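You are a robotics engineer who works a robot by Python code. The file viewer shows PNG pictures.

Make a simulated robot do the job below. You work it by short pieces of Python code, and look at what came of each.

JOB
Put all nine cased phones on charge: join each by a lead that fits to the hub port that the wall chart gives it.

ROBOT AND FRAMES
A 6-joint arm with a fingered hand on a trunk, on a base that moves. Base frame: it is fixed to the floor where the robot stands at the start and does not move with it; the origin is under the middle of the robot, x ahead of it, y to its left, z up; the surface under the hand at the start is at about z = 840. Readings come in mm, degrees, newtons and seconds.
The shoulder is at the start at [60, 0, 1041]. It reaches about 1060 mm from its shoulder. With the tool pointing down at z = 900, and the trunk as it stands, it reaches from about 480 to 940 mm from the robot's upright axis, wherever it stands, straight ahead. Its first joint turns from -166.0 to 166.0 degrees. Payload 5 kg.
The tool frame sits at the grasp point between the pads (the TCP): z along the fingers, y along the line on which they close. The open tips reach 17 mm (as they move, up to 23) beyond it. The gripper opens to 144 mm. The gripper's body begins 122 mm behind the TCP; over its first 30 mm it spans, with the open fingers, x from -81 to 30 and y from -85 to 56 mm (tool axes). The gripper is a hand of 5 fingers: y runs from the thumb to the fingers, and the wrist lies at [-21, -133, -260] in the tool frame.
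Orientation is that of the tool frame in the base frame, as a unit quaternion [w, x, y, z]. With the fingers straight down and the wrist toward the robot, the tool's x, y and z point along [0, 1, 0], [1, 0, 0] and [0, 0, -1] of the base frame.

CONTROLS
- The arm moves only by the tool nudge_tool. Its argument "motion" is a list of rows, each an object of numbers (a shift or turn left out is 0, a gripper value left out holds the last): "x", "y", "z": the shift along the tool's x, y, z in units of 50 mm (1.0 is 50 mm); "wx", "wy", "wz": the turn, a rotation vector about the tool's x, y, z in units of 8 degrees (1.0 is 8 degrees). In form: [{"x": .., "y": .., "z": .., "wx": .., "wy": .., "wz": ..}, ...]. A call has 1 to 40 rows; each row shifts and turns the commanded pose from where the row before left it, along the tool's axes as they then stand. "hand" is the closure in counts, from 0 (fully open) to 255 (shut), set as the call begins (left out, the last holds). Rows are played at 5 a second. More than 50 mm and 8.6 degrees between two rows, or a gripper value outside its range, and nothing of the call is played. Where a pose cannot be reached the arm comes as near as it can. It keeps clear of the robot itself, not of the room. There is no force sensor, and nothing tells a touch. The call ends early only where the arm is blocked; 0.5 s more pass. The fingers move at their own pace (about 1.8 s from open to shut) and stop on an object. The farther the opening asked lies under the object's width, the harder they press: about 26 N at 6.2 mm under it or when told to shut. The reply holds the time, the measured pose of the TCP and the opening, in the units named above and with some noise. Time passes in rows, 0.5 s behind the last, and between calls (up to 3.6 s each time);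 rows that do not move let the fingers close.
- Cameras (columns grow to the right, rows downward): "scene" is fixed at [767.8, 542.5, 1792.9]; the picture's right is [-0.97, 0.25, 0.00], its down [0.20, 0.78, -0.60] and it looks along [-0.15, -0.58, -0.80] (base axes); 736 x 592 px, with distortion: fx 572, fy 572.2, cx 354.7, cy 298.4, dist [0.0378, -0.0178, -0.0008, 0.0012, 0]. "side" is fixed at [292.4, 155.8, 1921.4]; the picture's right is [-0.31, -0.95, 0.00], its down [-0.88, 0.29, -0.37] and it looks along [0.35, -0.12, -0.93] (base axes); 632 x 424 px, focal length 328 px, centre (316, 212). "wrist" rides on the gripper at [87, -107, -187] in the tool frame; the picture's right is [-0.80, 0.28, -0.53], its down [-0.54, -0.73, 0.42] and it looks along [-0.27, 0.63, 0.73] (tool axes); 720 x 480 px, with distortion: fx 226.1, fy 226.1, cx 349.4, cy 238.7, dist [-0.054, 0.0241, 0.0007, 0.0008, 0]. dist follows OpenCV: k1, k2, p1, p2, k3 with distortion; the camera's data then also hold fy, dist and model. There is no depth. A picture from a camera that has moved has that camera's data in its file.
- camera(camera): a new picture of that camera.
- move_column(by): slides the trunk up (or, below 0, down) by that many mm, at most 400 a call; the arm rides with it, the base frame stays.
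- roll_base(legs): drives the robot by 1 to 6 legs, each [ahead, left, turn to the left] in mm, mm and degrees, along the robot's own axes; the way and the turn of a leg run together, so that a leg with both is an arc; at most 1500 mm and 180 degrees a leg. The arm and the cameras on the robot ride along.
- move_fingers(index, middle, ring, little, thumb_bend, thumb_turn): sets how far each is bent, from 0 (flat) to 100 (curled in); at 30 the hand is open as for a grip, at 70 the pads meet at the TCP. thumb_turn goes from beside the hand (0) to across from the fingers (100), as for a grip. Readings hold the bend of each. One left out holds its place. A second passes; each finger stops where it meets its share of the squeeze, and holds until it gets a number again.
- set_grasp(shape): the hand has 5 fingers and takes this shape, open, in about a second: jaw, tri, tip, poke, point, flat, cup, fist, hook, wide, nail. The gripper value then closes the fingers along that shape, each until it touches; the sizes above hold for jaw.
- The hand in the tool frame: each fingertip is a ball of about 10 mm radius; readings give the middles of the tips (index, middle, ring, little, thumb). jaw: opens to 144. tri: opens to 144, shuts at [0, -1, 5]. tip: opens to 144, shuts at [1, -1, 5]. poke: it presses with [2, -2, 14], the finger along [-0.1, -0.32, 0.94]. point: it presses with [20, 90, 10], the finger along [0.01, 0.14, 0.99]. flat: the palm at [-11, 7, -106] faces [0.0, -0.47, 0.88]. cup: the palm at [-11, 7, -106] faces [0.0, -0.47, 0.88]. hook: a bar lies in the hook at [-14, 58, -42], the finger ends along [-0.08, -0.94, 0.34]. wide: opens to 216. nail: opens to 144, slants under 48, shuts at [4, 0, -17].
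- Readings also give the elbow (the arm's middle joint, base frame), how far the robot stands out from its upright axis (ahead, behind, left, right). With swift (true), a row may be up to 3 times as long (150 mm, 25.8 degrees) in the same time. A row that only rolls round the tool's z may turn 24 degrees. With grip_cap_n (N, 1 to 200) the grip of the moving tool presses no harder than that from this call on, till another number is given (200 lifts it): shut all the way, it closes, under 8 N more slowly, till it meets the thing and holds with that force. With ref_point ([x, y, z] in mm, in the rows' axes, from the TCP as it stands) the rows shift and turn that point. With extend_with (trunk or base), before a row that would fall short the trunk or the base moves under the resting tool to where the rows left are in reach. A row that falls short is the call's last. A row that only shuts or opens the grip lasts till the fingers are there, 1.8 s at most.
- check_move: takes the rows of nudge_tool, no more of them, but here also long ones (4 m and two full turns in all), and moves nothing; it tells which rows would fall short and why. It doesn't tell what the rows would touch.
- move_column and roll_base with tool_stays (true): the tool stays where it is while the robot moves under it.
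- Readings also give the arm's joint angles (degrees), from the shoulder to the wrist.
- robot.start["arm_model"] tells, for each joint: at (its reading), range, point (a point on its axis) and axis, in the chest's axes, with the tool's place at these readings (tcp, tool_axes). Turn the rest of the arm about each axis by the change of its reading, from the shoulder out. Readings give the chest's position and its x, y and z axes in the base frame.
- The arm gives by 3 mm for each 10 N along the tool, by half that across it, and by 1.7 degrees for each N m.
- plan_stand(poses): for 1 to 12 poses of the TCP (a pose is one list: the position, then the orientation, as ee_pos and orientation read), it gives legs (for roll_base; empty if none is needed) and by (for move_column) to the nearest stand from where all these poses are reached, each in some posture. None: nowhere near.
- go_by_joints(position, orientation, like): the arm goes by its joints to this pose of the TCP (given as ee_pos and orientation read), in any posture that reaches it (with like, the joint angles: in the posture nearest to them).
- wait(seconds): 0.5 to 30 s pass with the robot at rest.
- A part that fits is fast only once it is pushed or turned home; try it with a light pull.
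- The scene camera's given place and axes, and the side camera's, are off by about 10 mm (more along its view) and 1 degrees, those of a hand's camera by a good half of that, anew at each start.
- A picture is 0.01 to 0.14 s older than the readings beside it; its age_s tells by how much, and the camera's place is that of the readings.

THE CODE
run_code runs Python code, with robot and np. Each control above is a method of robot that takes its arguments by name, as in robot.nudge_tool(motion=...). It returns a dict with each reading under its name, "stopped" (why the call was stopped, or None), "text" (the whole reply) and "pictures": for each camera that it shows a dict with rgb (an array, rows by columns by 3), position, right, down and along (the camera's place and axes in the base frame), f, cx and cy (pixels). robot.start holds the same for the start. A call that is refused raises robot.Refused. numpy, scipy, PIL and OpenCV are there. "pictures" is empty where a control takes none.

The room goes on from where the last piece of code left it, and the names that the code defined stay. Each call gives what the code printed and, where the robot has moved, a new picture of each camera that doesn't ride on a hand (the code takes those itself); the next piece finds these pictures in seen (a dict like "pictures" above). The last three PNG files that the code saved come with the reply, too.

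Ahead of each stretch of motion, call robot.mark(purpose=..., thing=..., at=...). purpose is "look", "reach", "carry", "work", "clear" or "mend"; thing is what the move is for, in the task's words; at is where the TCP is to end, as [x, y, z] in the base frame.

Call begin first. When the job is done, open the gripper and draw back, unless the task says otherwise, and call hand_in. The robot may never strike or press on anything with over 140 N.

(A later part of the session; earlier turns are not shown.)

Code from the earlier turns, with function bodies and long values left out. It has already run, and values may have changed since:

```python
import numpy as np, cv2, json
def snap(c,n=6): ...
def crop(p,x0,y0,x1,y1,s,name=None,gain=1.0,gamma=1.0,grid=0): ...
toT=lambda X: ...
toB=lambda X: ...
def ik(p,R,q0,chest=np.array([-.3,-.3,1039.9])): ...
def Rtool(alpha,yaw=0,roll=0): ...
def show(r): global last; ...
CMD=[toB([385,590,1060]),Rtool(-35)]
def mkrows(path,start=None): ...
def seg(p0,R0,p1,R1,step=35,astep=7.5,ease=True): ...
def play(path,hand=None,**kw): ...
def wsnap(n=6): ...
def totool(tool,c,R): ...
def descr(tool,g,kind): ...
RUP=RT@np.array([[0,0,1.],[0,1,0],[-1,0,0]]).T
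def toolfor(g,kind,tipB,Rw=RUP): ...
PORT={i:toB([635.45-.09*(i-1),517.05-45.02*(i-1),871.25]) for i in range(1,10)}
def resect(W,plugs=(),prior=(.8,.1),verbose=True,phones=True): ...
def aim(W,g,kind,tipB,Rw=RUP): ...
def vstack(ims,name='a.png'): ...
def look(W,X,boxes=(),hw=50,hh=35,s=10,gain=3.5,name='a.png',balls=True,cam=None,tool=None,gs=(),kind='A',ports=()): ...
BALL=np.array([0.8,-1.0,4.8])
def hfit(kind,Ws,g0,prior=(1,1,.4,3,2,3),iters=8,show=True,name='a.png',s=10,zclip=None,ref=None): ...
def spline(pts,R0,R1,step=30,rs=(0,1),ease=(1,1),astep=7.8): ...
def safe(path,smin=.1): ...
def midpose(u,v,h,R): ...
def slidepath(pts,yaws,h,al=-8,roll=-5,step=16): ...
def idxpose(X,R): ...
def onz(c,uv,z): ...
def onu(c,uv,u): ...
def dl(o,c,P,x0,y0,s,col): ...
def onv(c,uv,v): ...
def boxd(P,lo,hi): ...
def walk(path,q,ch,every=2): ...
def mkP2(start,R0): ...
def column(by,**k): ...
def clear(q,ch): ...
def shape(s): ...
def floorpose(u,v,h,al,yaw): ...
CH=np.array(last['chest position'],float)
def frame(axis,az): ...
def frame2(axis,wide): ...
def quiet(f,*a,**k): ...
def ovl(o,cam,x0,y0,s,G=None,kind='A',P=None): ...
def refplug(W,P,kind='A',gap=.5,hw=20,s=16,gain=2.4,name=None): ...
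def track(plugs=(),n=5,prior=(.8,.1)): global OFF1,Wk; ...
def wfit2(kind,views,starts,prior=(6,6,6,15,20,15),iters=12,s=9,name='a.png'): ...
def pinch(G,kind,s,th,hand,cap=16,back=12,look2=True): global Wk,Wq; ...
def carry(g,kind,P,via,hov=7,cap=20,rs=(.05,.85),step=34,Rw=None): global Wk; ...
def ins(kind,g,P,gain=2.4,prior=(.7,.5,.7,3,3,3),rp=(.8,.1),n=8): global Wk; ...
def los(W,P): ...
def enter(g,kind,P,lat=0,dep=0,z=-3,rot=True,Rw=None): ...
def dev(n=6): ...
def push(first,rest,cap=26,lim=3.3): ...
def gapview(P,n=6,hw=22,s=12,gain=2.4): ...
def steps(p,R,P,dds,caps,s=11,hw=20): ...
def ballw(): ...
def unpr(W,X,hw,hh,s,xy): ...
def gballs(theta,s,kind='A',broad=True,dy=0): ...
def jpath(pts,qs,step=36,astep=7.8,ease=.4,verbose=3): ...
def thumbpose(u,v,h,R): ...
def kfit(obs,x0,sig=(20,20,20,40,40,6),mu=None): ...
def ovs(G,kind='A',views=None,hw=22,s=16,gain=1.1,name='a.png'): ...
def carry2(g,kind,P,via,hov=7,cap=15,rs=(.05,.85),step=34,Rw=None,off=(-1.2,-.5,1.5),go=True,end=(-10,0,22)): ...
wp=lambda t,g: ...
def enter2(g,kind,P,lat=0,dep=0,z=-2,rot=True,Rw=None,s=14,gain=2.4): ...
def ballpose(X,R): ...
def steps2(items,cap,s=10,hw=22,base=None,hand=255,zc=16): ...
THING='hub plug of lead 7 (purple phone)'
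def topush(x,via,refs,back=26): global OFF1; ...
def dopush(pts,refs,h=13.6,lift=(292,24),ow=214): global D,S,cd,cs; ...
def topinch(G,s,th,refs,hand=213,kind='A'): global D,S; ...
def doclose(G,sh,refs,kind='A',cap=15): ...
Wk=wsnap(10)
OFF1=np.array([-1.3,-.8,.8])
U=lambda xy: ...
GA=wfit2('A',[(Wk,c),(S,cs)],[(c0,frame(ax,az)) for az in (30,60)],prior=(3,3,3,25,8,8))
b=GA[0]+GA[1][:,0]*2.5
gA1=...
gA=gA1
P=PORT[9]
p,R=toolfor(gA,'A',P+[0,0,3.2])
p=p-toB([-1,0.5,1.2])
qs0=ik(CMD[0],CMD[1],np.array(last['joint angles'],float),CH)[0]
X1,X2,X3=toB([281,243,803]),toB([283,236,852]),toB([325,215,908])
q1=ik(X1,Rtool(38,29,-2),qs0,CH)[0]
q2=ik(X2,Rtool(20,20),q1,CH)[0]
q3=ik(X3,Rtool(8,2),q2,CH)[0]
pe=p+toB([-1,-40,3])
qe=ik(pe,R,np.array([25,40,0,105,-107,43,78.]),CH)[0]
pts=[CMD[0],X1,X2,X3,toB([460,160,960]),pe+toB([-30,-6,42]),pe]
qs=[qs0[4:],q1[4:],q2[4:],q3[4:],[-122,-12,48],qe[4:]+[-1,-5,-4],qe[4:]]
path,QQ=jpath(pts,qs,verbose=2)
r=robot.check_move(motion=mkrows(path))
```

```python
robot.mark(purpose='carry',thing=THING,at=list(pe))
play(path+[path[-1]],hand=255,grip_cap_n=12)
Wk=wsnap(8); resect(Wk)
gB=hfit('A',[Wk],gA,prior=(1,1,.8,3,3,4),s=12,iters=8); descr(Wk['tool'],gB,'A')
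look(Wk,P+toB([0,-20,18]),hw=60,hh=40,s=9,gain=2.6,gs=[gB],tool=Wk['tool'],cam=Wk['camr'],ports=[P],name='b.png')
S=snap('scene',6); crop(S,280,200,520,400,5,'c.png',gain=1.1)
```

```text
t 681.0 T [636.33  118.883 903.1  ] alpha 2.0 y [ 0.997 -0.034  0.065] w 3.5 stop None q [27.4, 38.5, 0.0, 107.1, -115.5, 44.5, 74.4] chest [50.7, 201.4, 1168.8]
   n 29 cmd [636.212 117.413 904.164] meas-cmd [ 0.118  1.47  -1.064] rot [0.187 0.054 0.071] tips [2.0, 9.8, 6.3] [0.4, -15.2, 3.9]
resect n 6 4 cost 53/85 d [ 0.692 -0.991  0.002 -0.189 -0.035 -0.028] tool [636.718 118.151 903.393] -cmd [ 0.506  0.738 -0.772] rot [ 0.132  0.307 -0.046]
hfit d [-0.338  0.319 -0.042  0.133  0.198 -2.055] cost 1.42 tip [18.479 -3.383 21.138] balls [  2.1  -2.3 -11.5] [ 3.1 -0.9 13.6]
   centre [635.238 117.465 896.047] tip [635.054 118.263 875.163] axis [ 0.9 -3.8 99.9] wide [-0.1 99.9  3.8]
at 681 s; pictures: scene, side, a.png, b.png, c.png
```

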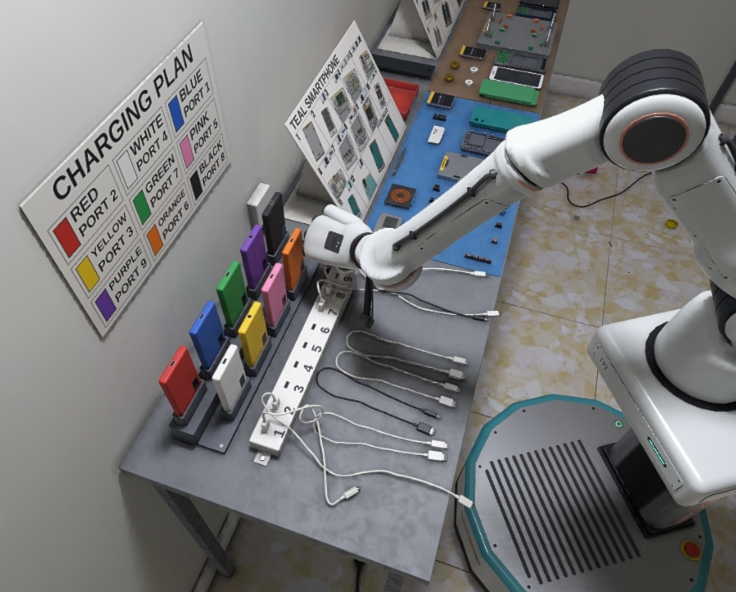

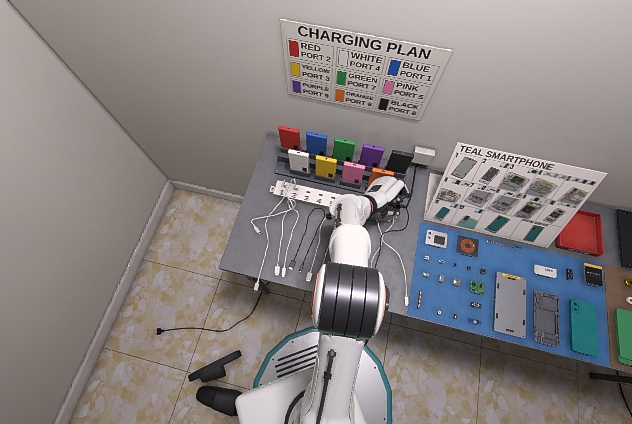

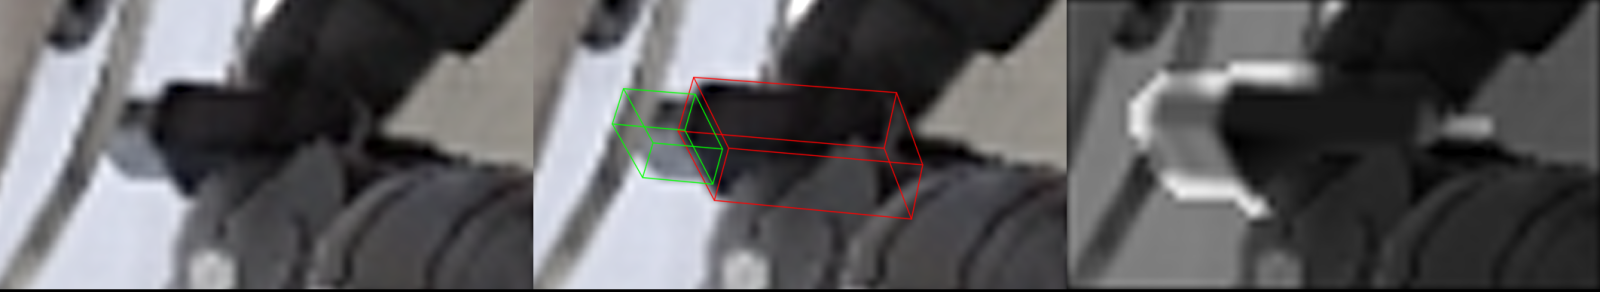

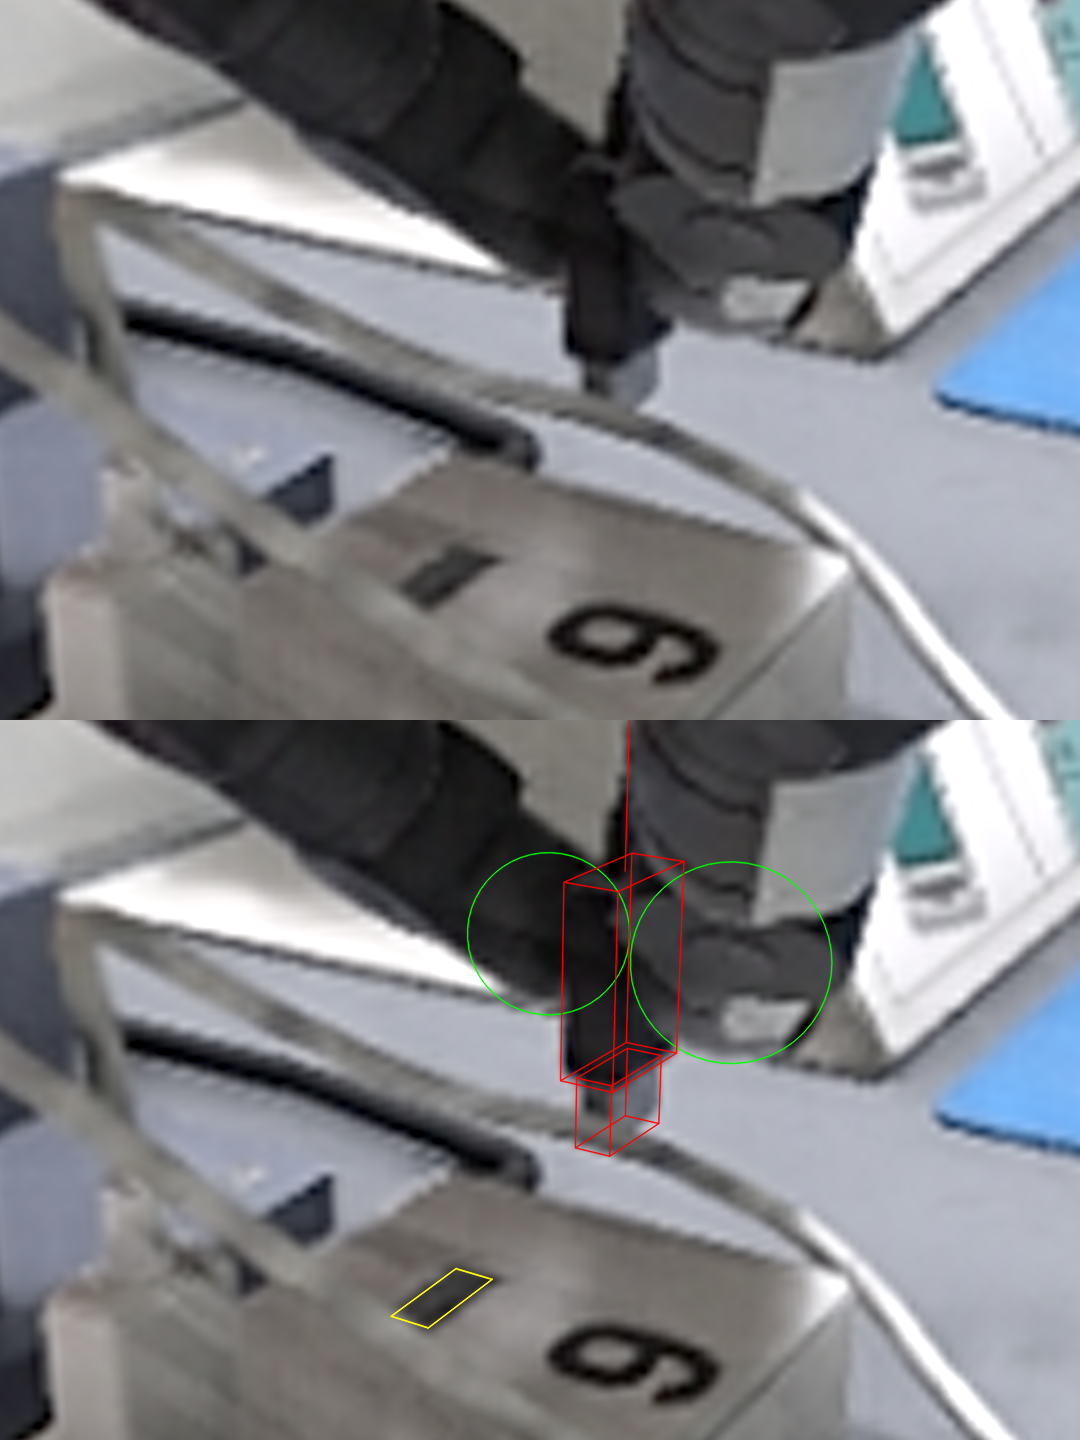

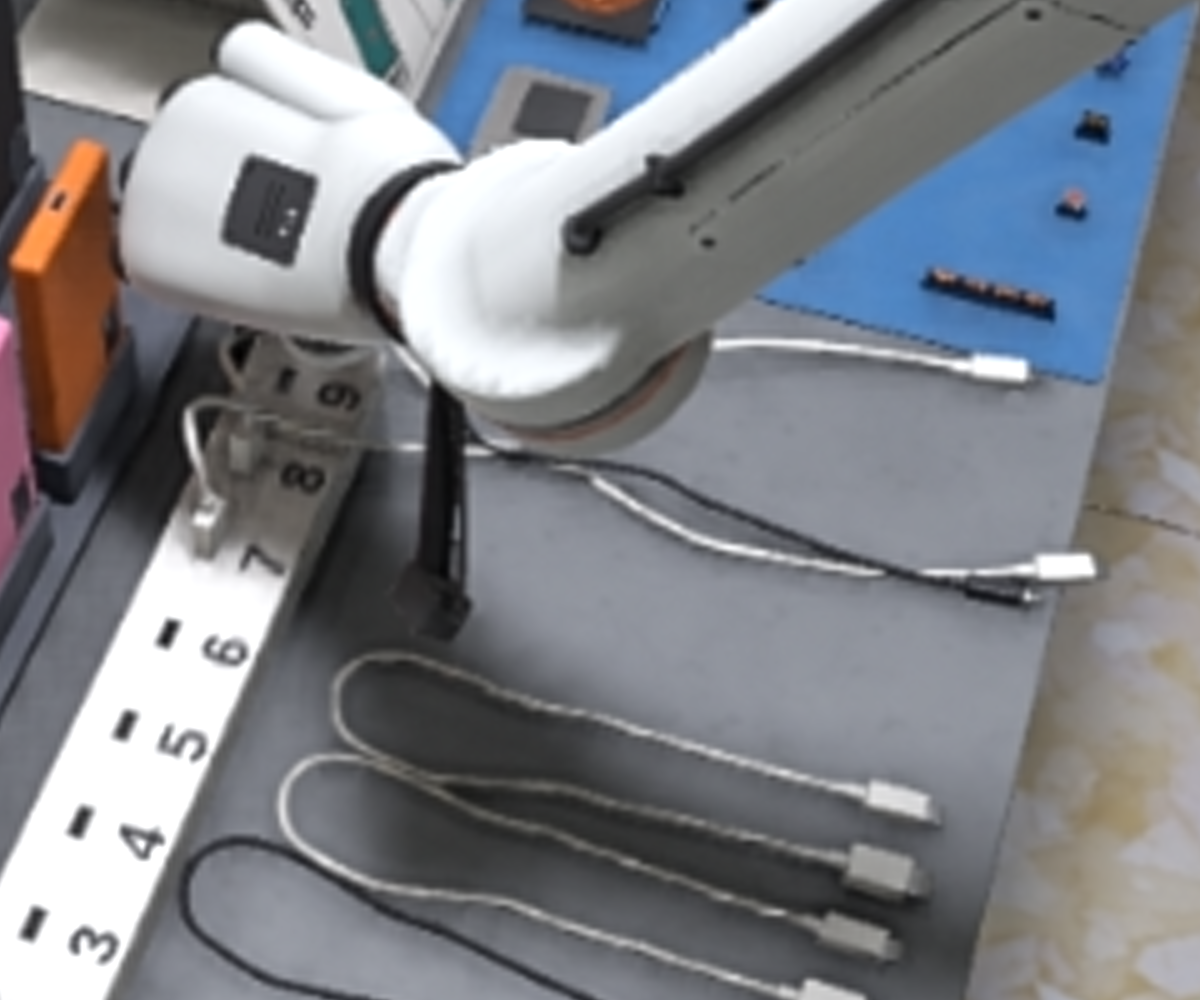

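```python
p,R=aim(Wk,gB,'A',P+toB([-.3,.6,3.2]))
robot.mark(purpose='carry',thing=THING,at=list(p))
path=seg(CMD[0],CMD[1],p,R,step=11)
play(safe(path+[path[-1]]),hand=255,grip_cap_n=12)
gC=ins('A',gB,P,prior=(.8,.8,.6,2,2,3),gain=2.8)
```

```text
rows 6 jstep 1 smin 0.26 [  22.   39.  106. -116.   46.   72.] [  27.   40.  107. -114.   51.   74.] cam z 971
t 682.5 T [636.322 157.938 903.5  ] alpha 2.2 y [ 0.996 -0.039  0.075] w 4.0 stop None q [22.1, 40.0, 0.0, 105.9, -113.2, 50.6, 72.0] chest [50.9, 201.5, 1168.8]
   n 6 cmd [635.341 157.717 903.449] meas-cmd [0.981 0.221 0.051] rot [ 0.075  0.064 -0.242] tips [2.0, 9.8, 6.3] [0.4, -15.2, 3.9]
resect n 7 4 cost 54/90 d [ 1.224 -0.117 -0.614 -0.087 -0.184 -0.072] tool [635.546 158.38  903.129] -cmd [ 0.205  0.663 -0.32 ] rot [ 0.258  0.283 -0.278]
hfit d [ 0.104  0.01  -0.012 -0.611  0.821 -0.061] cost 1.56 tip [18.41  -3.664 21.029] balls [  2.1  -2.1 -11.5] [ 2.8 -1.  13.6]
   centre [634.141 157.447 895.903] tip [633.849 157.517 875.005] axis [  1.4  -0.3 100. ] wide [  1.5 100.    0.3]
   tip-target [-0.88  0.63  3.76]
at 683 s; pictures: scene, side, a.png, b.png
```

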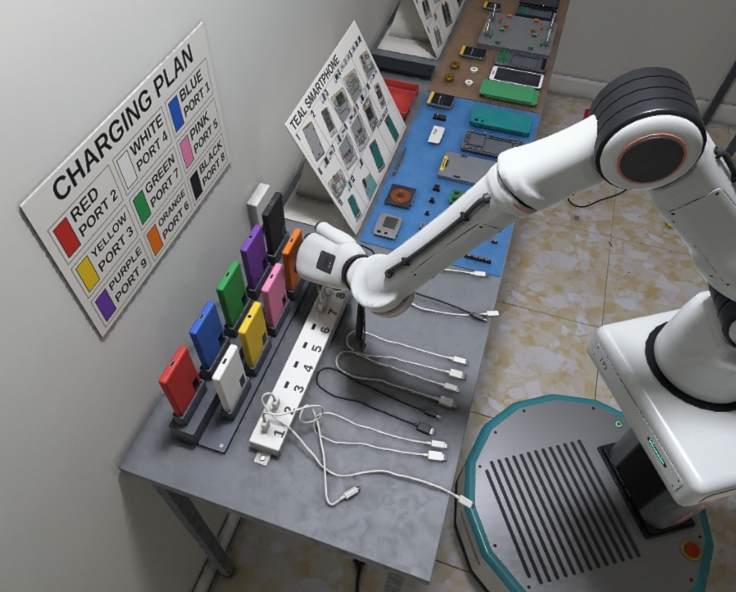

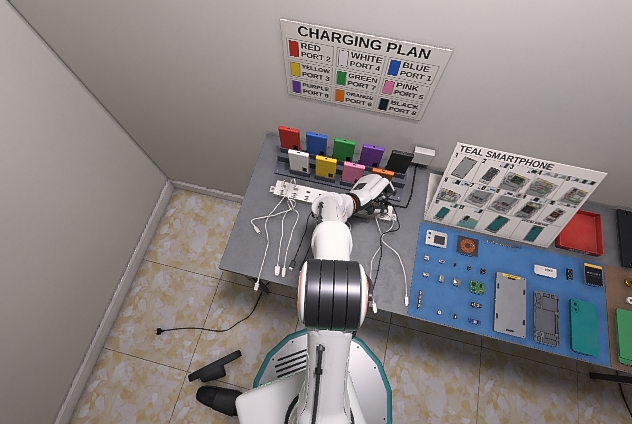

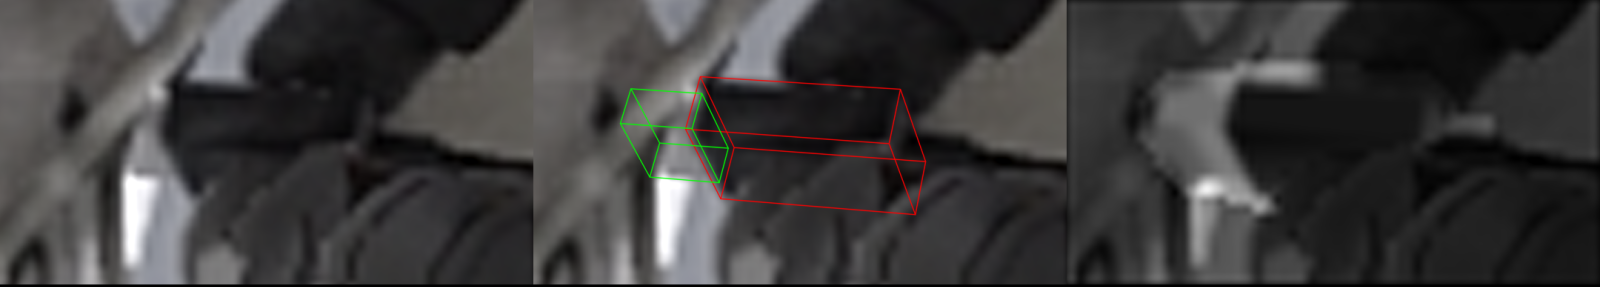

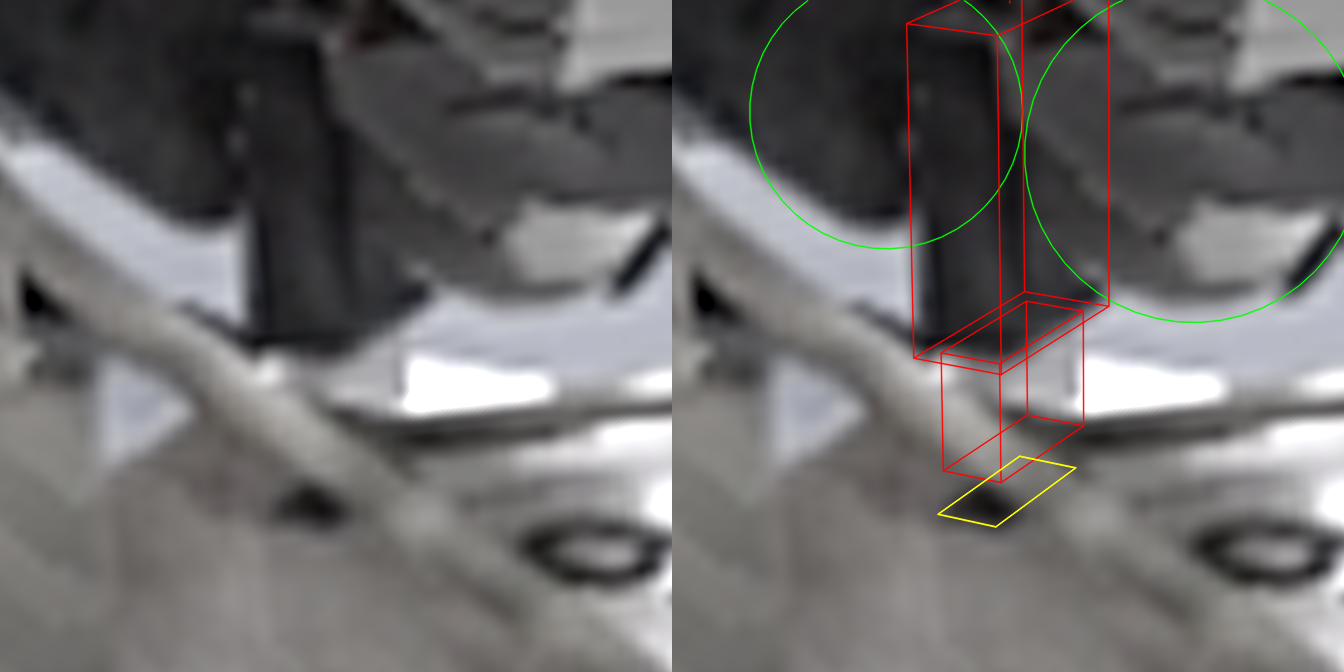

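```python
c0=enter2(gC,'A',P,lat=0,dep=-1.2,z=-2.3,s=16,gain=2.8,rot=False)
```

```text
rows 6 jstep 1 smin 0.28 [  22.   40.  106. -114.   51.   72.] [  22.   41.  106. -114.   51.   73.] cam z 965
t 684.0 T [636.624 159.681 898.2  ] alpha 2.2 y [ 0.996 -0.039  0.075] w 4.1 stop None q [22.0, 40.7, 0.0, 105.5, -113.5, 50.6, 72.5] chest [50.8, 201.6, 1168.8]
   n 6 cmd [635.65  158.144 897.394] meas-cmd [0.974 1.537 0.806] rot [ 0.075  0.064 -0.242] tips [2.0, 9.8, 6.3] [-0.4, -15.1, 3.4]
lag [-0.   1.3  0.8] [-0.4  1.2  1.5]
at 684 s; pictures: scene, side, a.png
```

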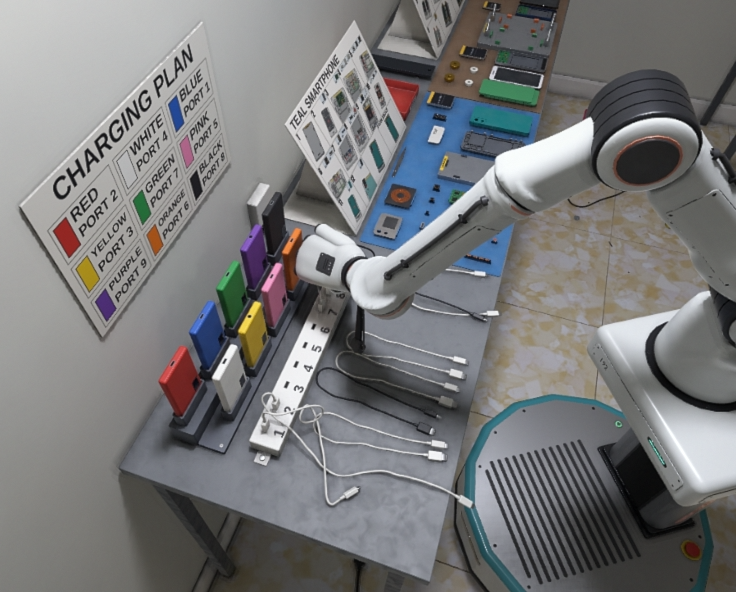

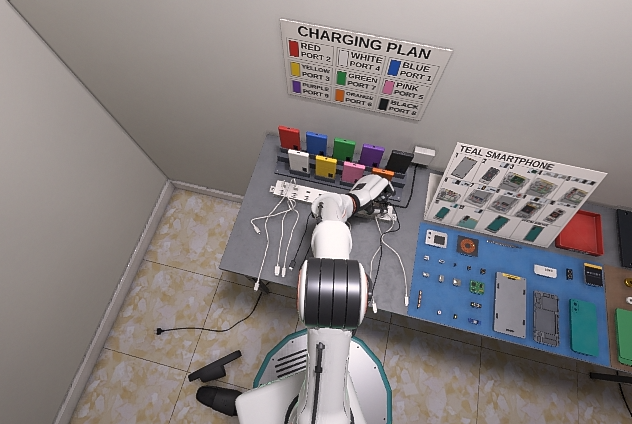

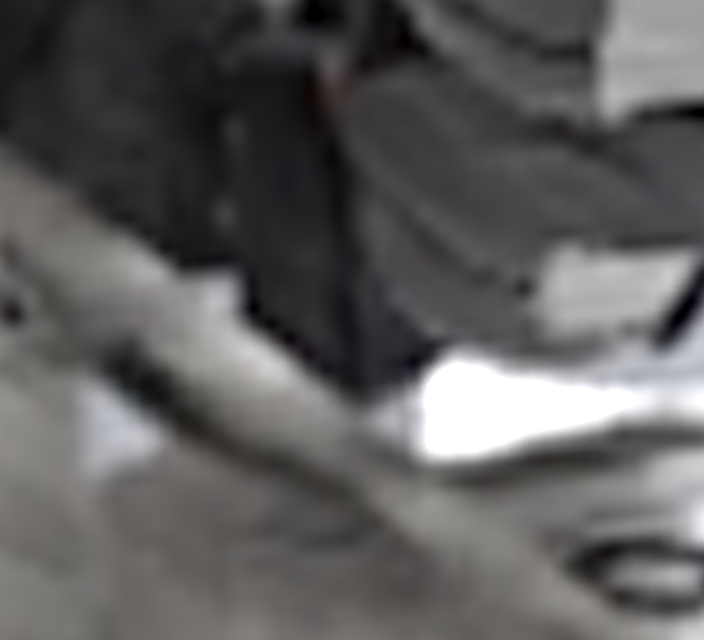

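```python
p0,R0=CMD[0].copy(),CMD[1].copy(); piv=ballw()
steps2([((0,0,-2.5),(0,0,0)),((0,-.3,-5),(0,0,0)),((0,-.5,-6.5),(0,0,0))],18,s=12,hw=21,zc=14)
```

```text
(0, 0, -2.5) (0, 0, 0) t 684.4 z 896.5 lag [1.2 1.  1.6] w 3.8 [2.1, 8.9, 6.4] [0.1, -14.4, 4.2]
(0, -0.3, -5) (0, 0, 0) t 685.0 z 895.0 lag [1.1 1.4 2.6] w 3.0 [2.1, 9.5, 6.3] [-1.3, -13.9, 4.1]
(0, -0.5, -6.5) (0, 0, 0) t 685.6 z 894.5 lag [1.1 1.8 3.6] w 1.5 [2.1, 9.5, 6.3] [-0.8, -13.0, 3.5]
at 686 s; pictures: scene, side, a.png
```

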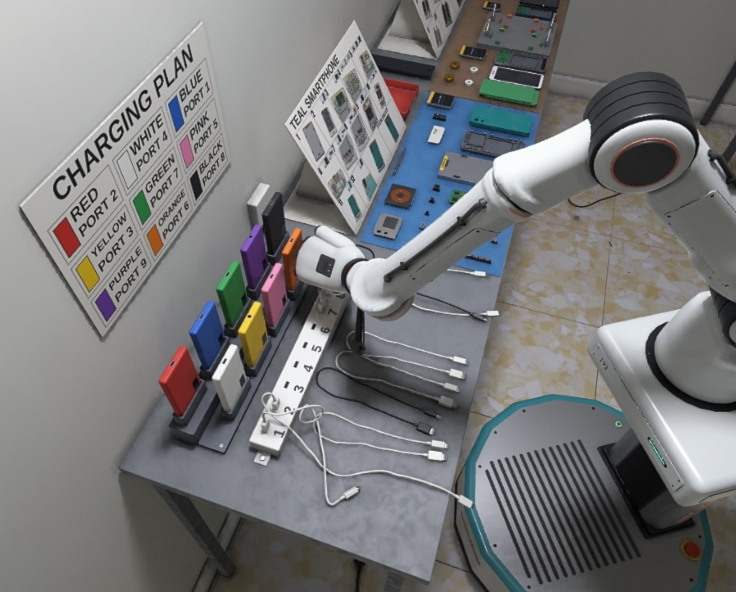

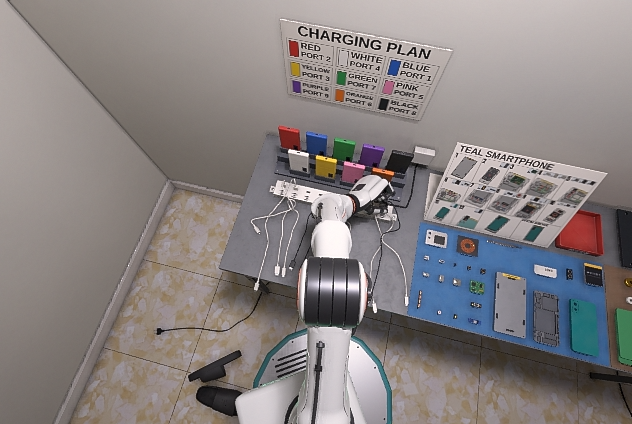

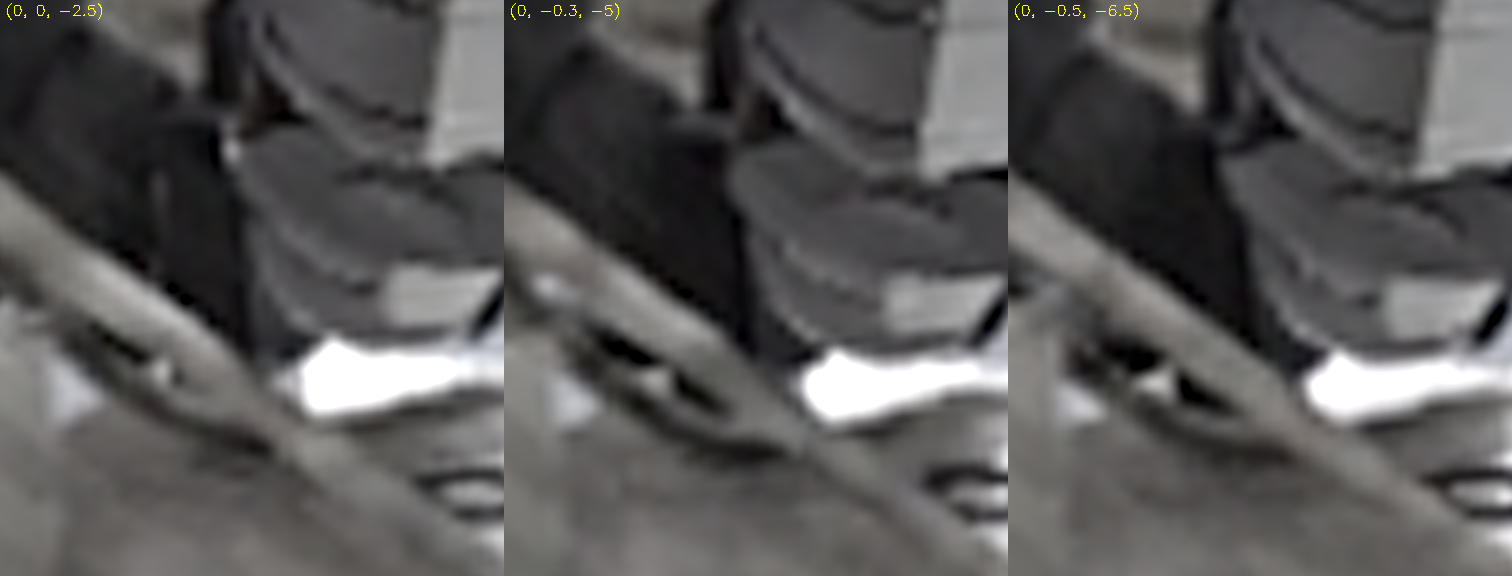

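```python
steps2([((0,-.5,-9),(0,0,0)),((0,-.5,-11),(0,0,0)),((0,-.5,-13),(0,0,0))],22,s=12,hw=21,zc=14)
Wk=wsnap(10); resect(Wk)
look(Wk,P+[0,0,14],hw=26,hh=24,s=13,gain=3,gs=[totool(Wk['tool'],P+[0,0,12.3],RUP)],tool=Wk['tool'],cam=Wk['camr'],ports=[P],name='b.png')
```

```text
(0, -0.5, -9) (0, 0, 0) t 686.2 z 893.7 lag [1.6 2.2 5.3] w 1.0 [2.7, 10.7, 6.9] [-1.7, -12.4, 3.2]
(0, -0.5, -11) (0, 0, 0) t 686.6 z 891.9 lag [2.2 2.5 5.5] w 1.0 [2.7, 10.7, 6.9] [-2.7, -12.6, 3.4]
(0, -0.5, -13) (0, 0, 0) t 687.0 z 891.7 lag [1.7 2.7 7.3] w 1.0 [1.3, 11.4, 6.4] [-2.7, -12.6, 3.4]
resect n 7 5 cost 31/80 d [-0.379  0.587 -1.535  0.028  0.041  0.29 ] tool [637.334 160.323 891.732] -cmd [1.684 2.679 7.338] rot [ 0.242 -0.457 -0.285]
at 687 s; pictures: scene, side, a.png, b.png
```

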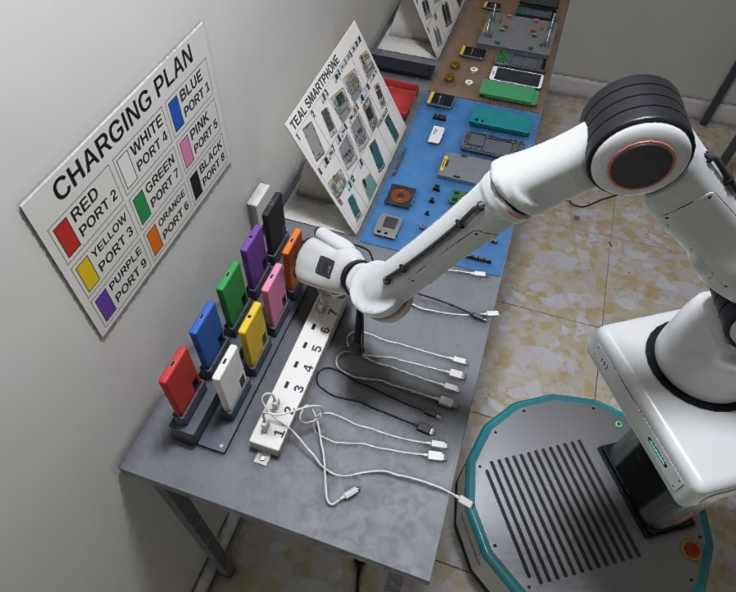

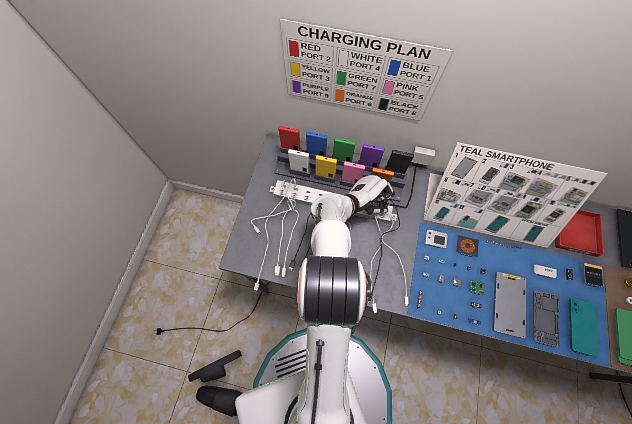

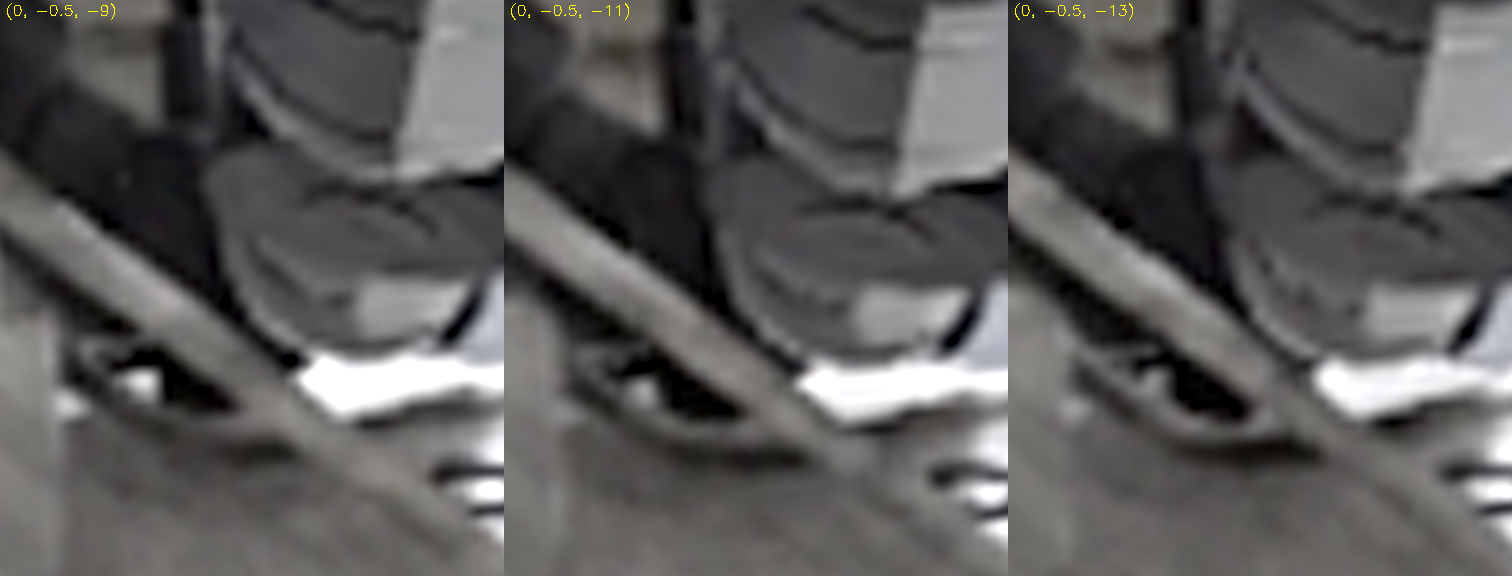

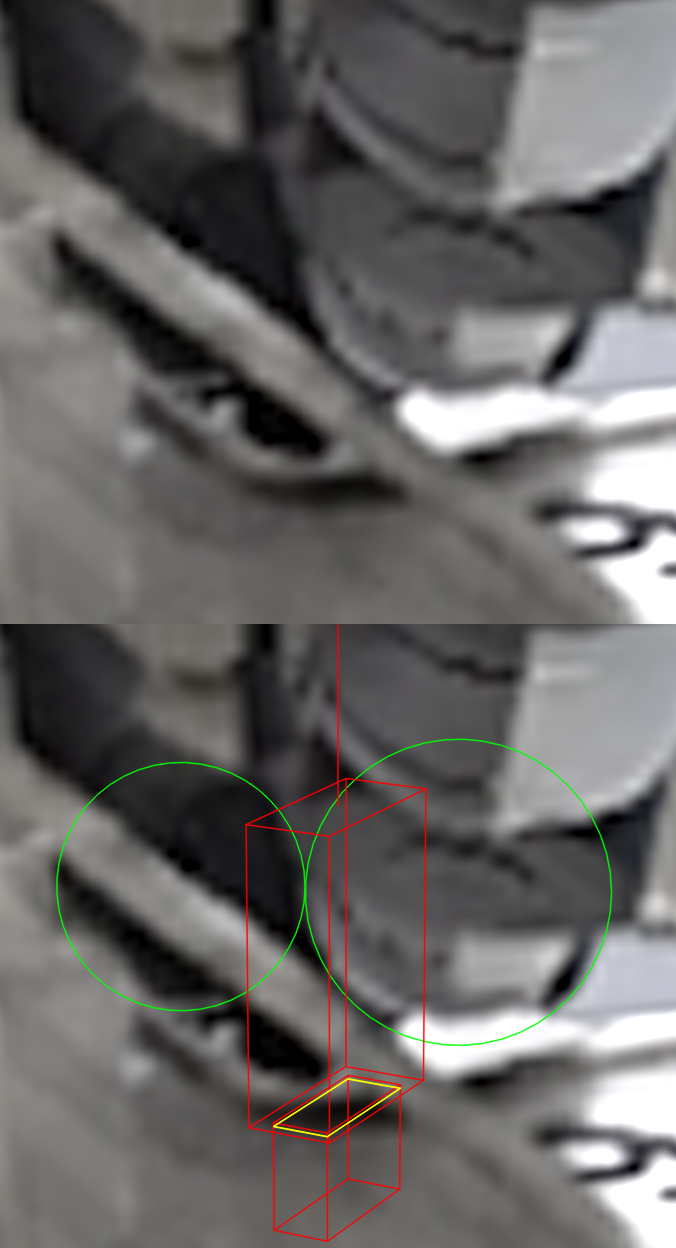

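```python
robot.mark(purpose='mend',thing=THING,at=list(p0+toB([-10,30,40])))
play([(p0+toB([0,-.3,-7]),R0),(p0+toB([-.3,0,-3]),R0),(p0+toB([-.3,0,-1.2]),R0)],hand=255,grip_cap_n=18)
c=(p0+toB([-.3,0,-3]),R0)
path=[c,c]+spline([c[0],c[0]+toB([-1,-8,16]),c[0]+toB([-14,-14,50]),c[0]+toB([-45,-5,75])],R0,R0,step=20)
play(safe(path,smin=.05),hand=214)
Wk=wsnap(10); resect(Wk)
look(Wk,P+[0,0,14],hw=45,hh=35,s=10,gain=2.6,gs=[totool(Wk['tool'],P+[0,0,12.3],RUP)],tool=Wk['tool'],cam=Wk['camr'],ports=[P],name='b.png',balls=False)
S=snap('scene',6); crop(S,280,200,520,400,5,'c.png',gain=1.1)
```

```text
t 688.1 T [637.394 157.202 894.   ] alpha 2.3 y [ 0.996 -0.038  0.076] w 0.9 stop None q [22.1, 41.0, 0.0, 105.6, -114.1, 50.7, 73.1] chest [50.1, 201.8, 1168.5]
   n 3 cmd [635.35  158.144 896.194] meas-cmd [ 2.044 -0.942 -2.194] rot [ 0.167  0.01  -0.219] tips [4.1, 10.2, 6.8] [-0.1, -13.3, 4.0]
   rows 9 jstep 3 smin 0.28 [  22.   27.  106. -115.   49.   68.] [  23.   41.  116. -110.   51.   73.] cam z 962
t 690.9 T [591.622 154.874 970.2  ] alpha 2.3 y [ 0.996 -0.038  0.076] w 24.0 stop None q [21.6, 27.0, 0.0, 115.6, -109.3, 50.3, 67.3] chest [50.5, 202.6, 1169.6]
   n 9 cmd [590.35  153.144 969.394] meas-cmd [1.272 1.73  0.806] rot [ 0.167  0.01  -0.219] tips [-0.2, 21.6, 5.7] [0.0, -22.7, 4.5]
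resect n 10 6 cost 50/148 d [ 0.792  0.005 -2.398 -0.02   0.01   0.213] tool [591.01  154.233 970.038] -cmd [0.66  1.089 0.644] rot [ 0.31  -0.059 -0.178]
at 691 s; pictures: scene, side, b.png, c.png
```

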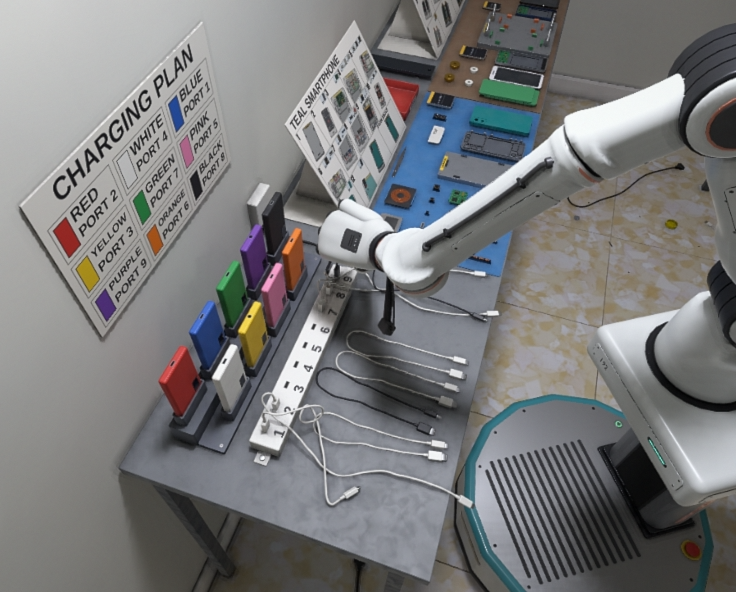

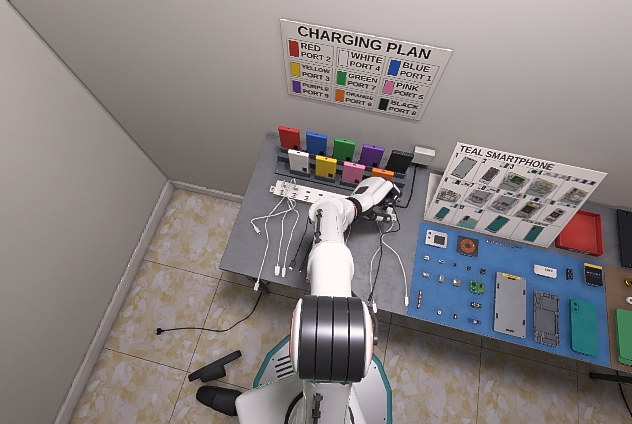

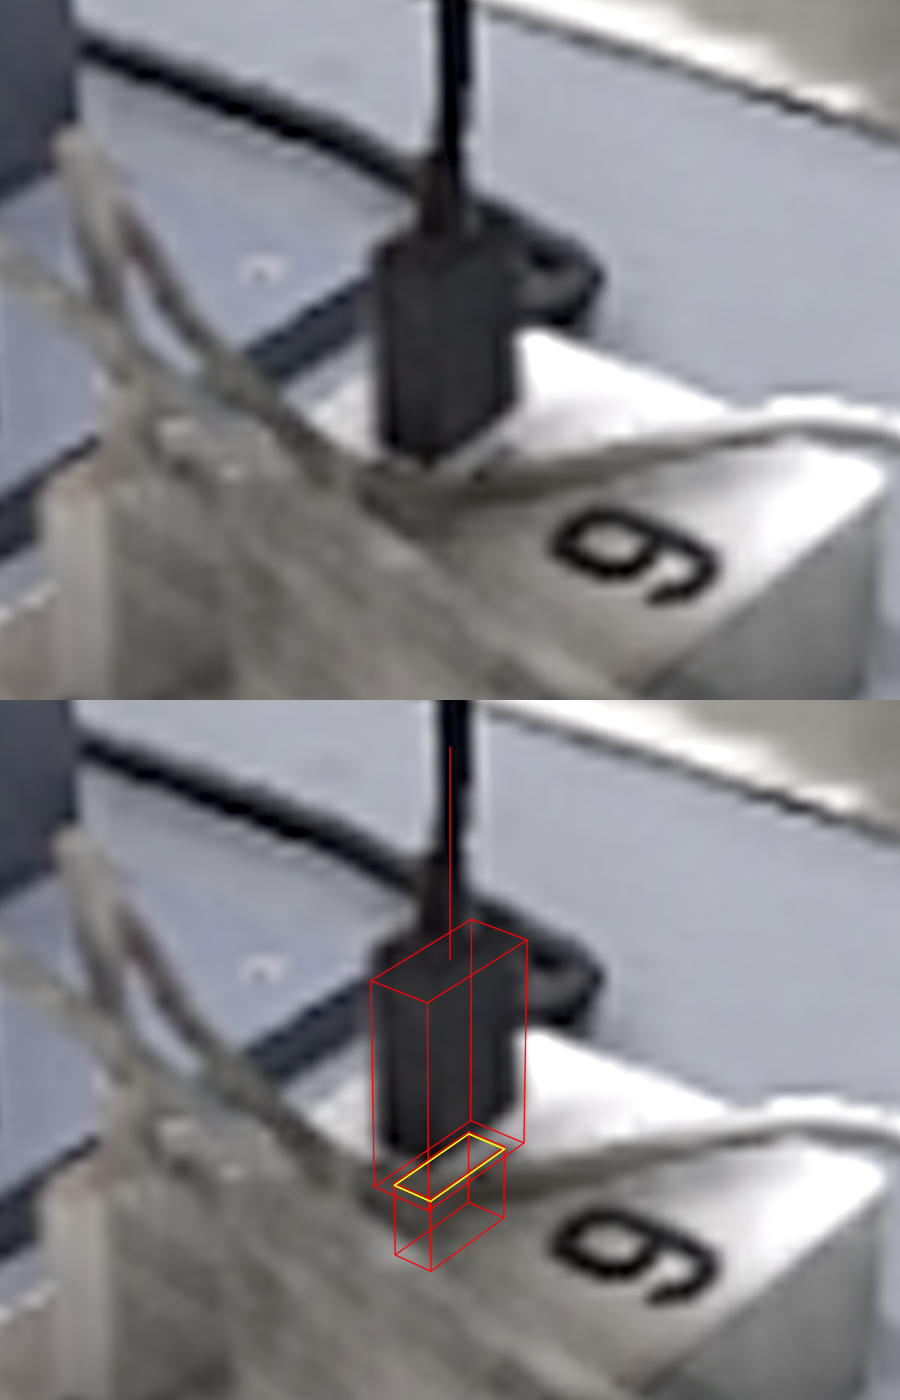

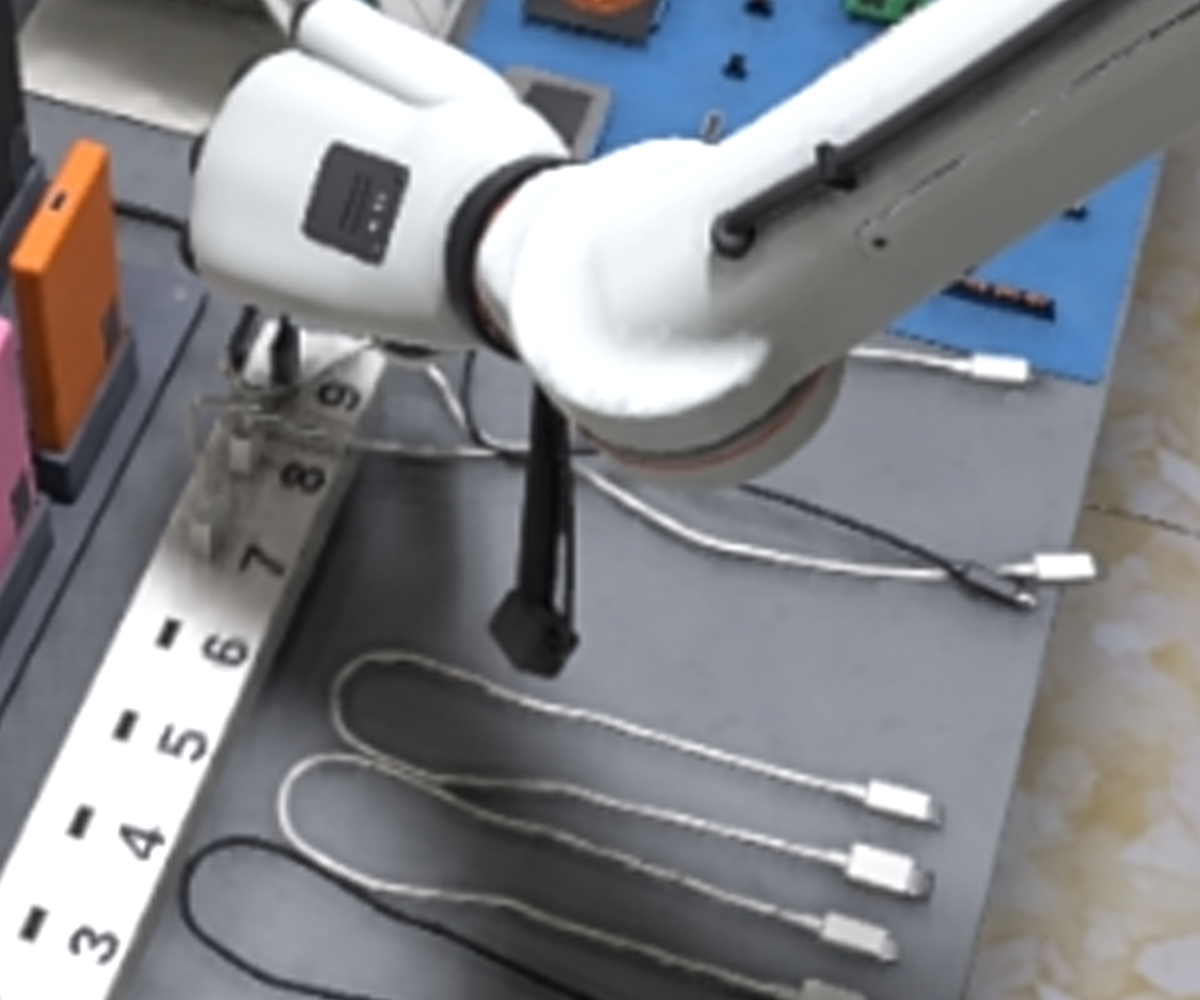

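```python
print(toT(CMD[0]),last['t'],last['gripper_width'],last['shape'])
Wk=wsnap(8); resect(Wk); S=snap('scene',8); D=snap('side',8)
crop(Wk,150,100,600,420,3,'a.png',gain=2.2,gamma=.8)
vstack([np.hstack([crop(S,300,190,420,320,6,gain=1.3,grid=10),crop(D,340,160,420,246,9,gain=1.1,grid=10)[:780]]) if False else crop(S,290,190,440,330,7,gain=1.3,grid=10)],'b.png')
crop(D,330,160,440,320,7,'c.png',gain=1.1,grid=10)
```

```text
[590.35  153.144 969.394] 690.9 24.0 tip
resect n 10 6 cost 50/148 d [ 0.794  0.003 -2.401 -0.021  0.01   0.213] tool [591.008 154.234 970.041] -cmd [0.658 1.09  0.647] rot [ 0.309 -0.058 -0.179]
at 691 s; pictures: a.png, b.png, c.png
```

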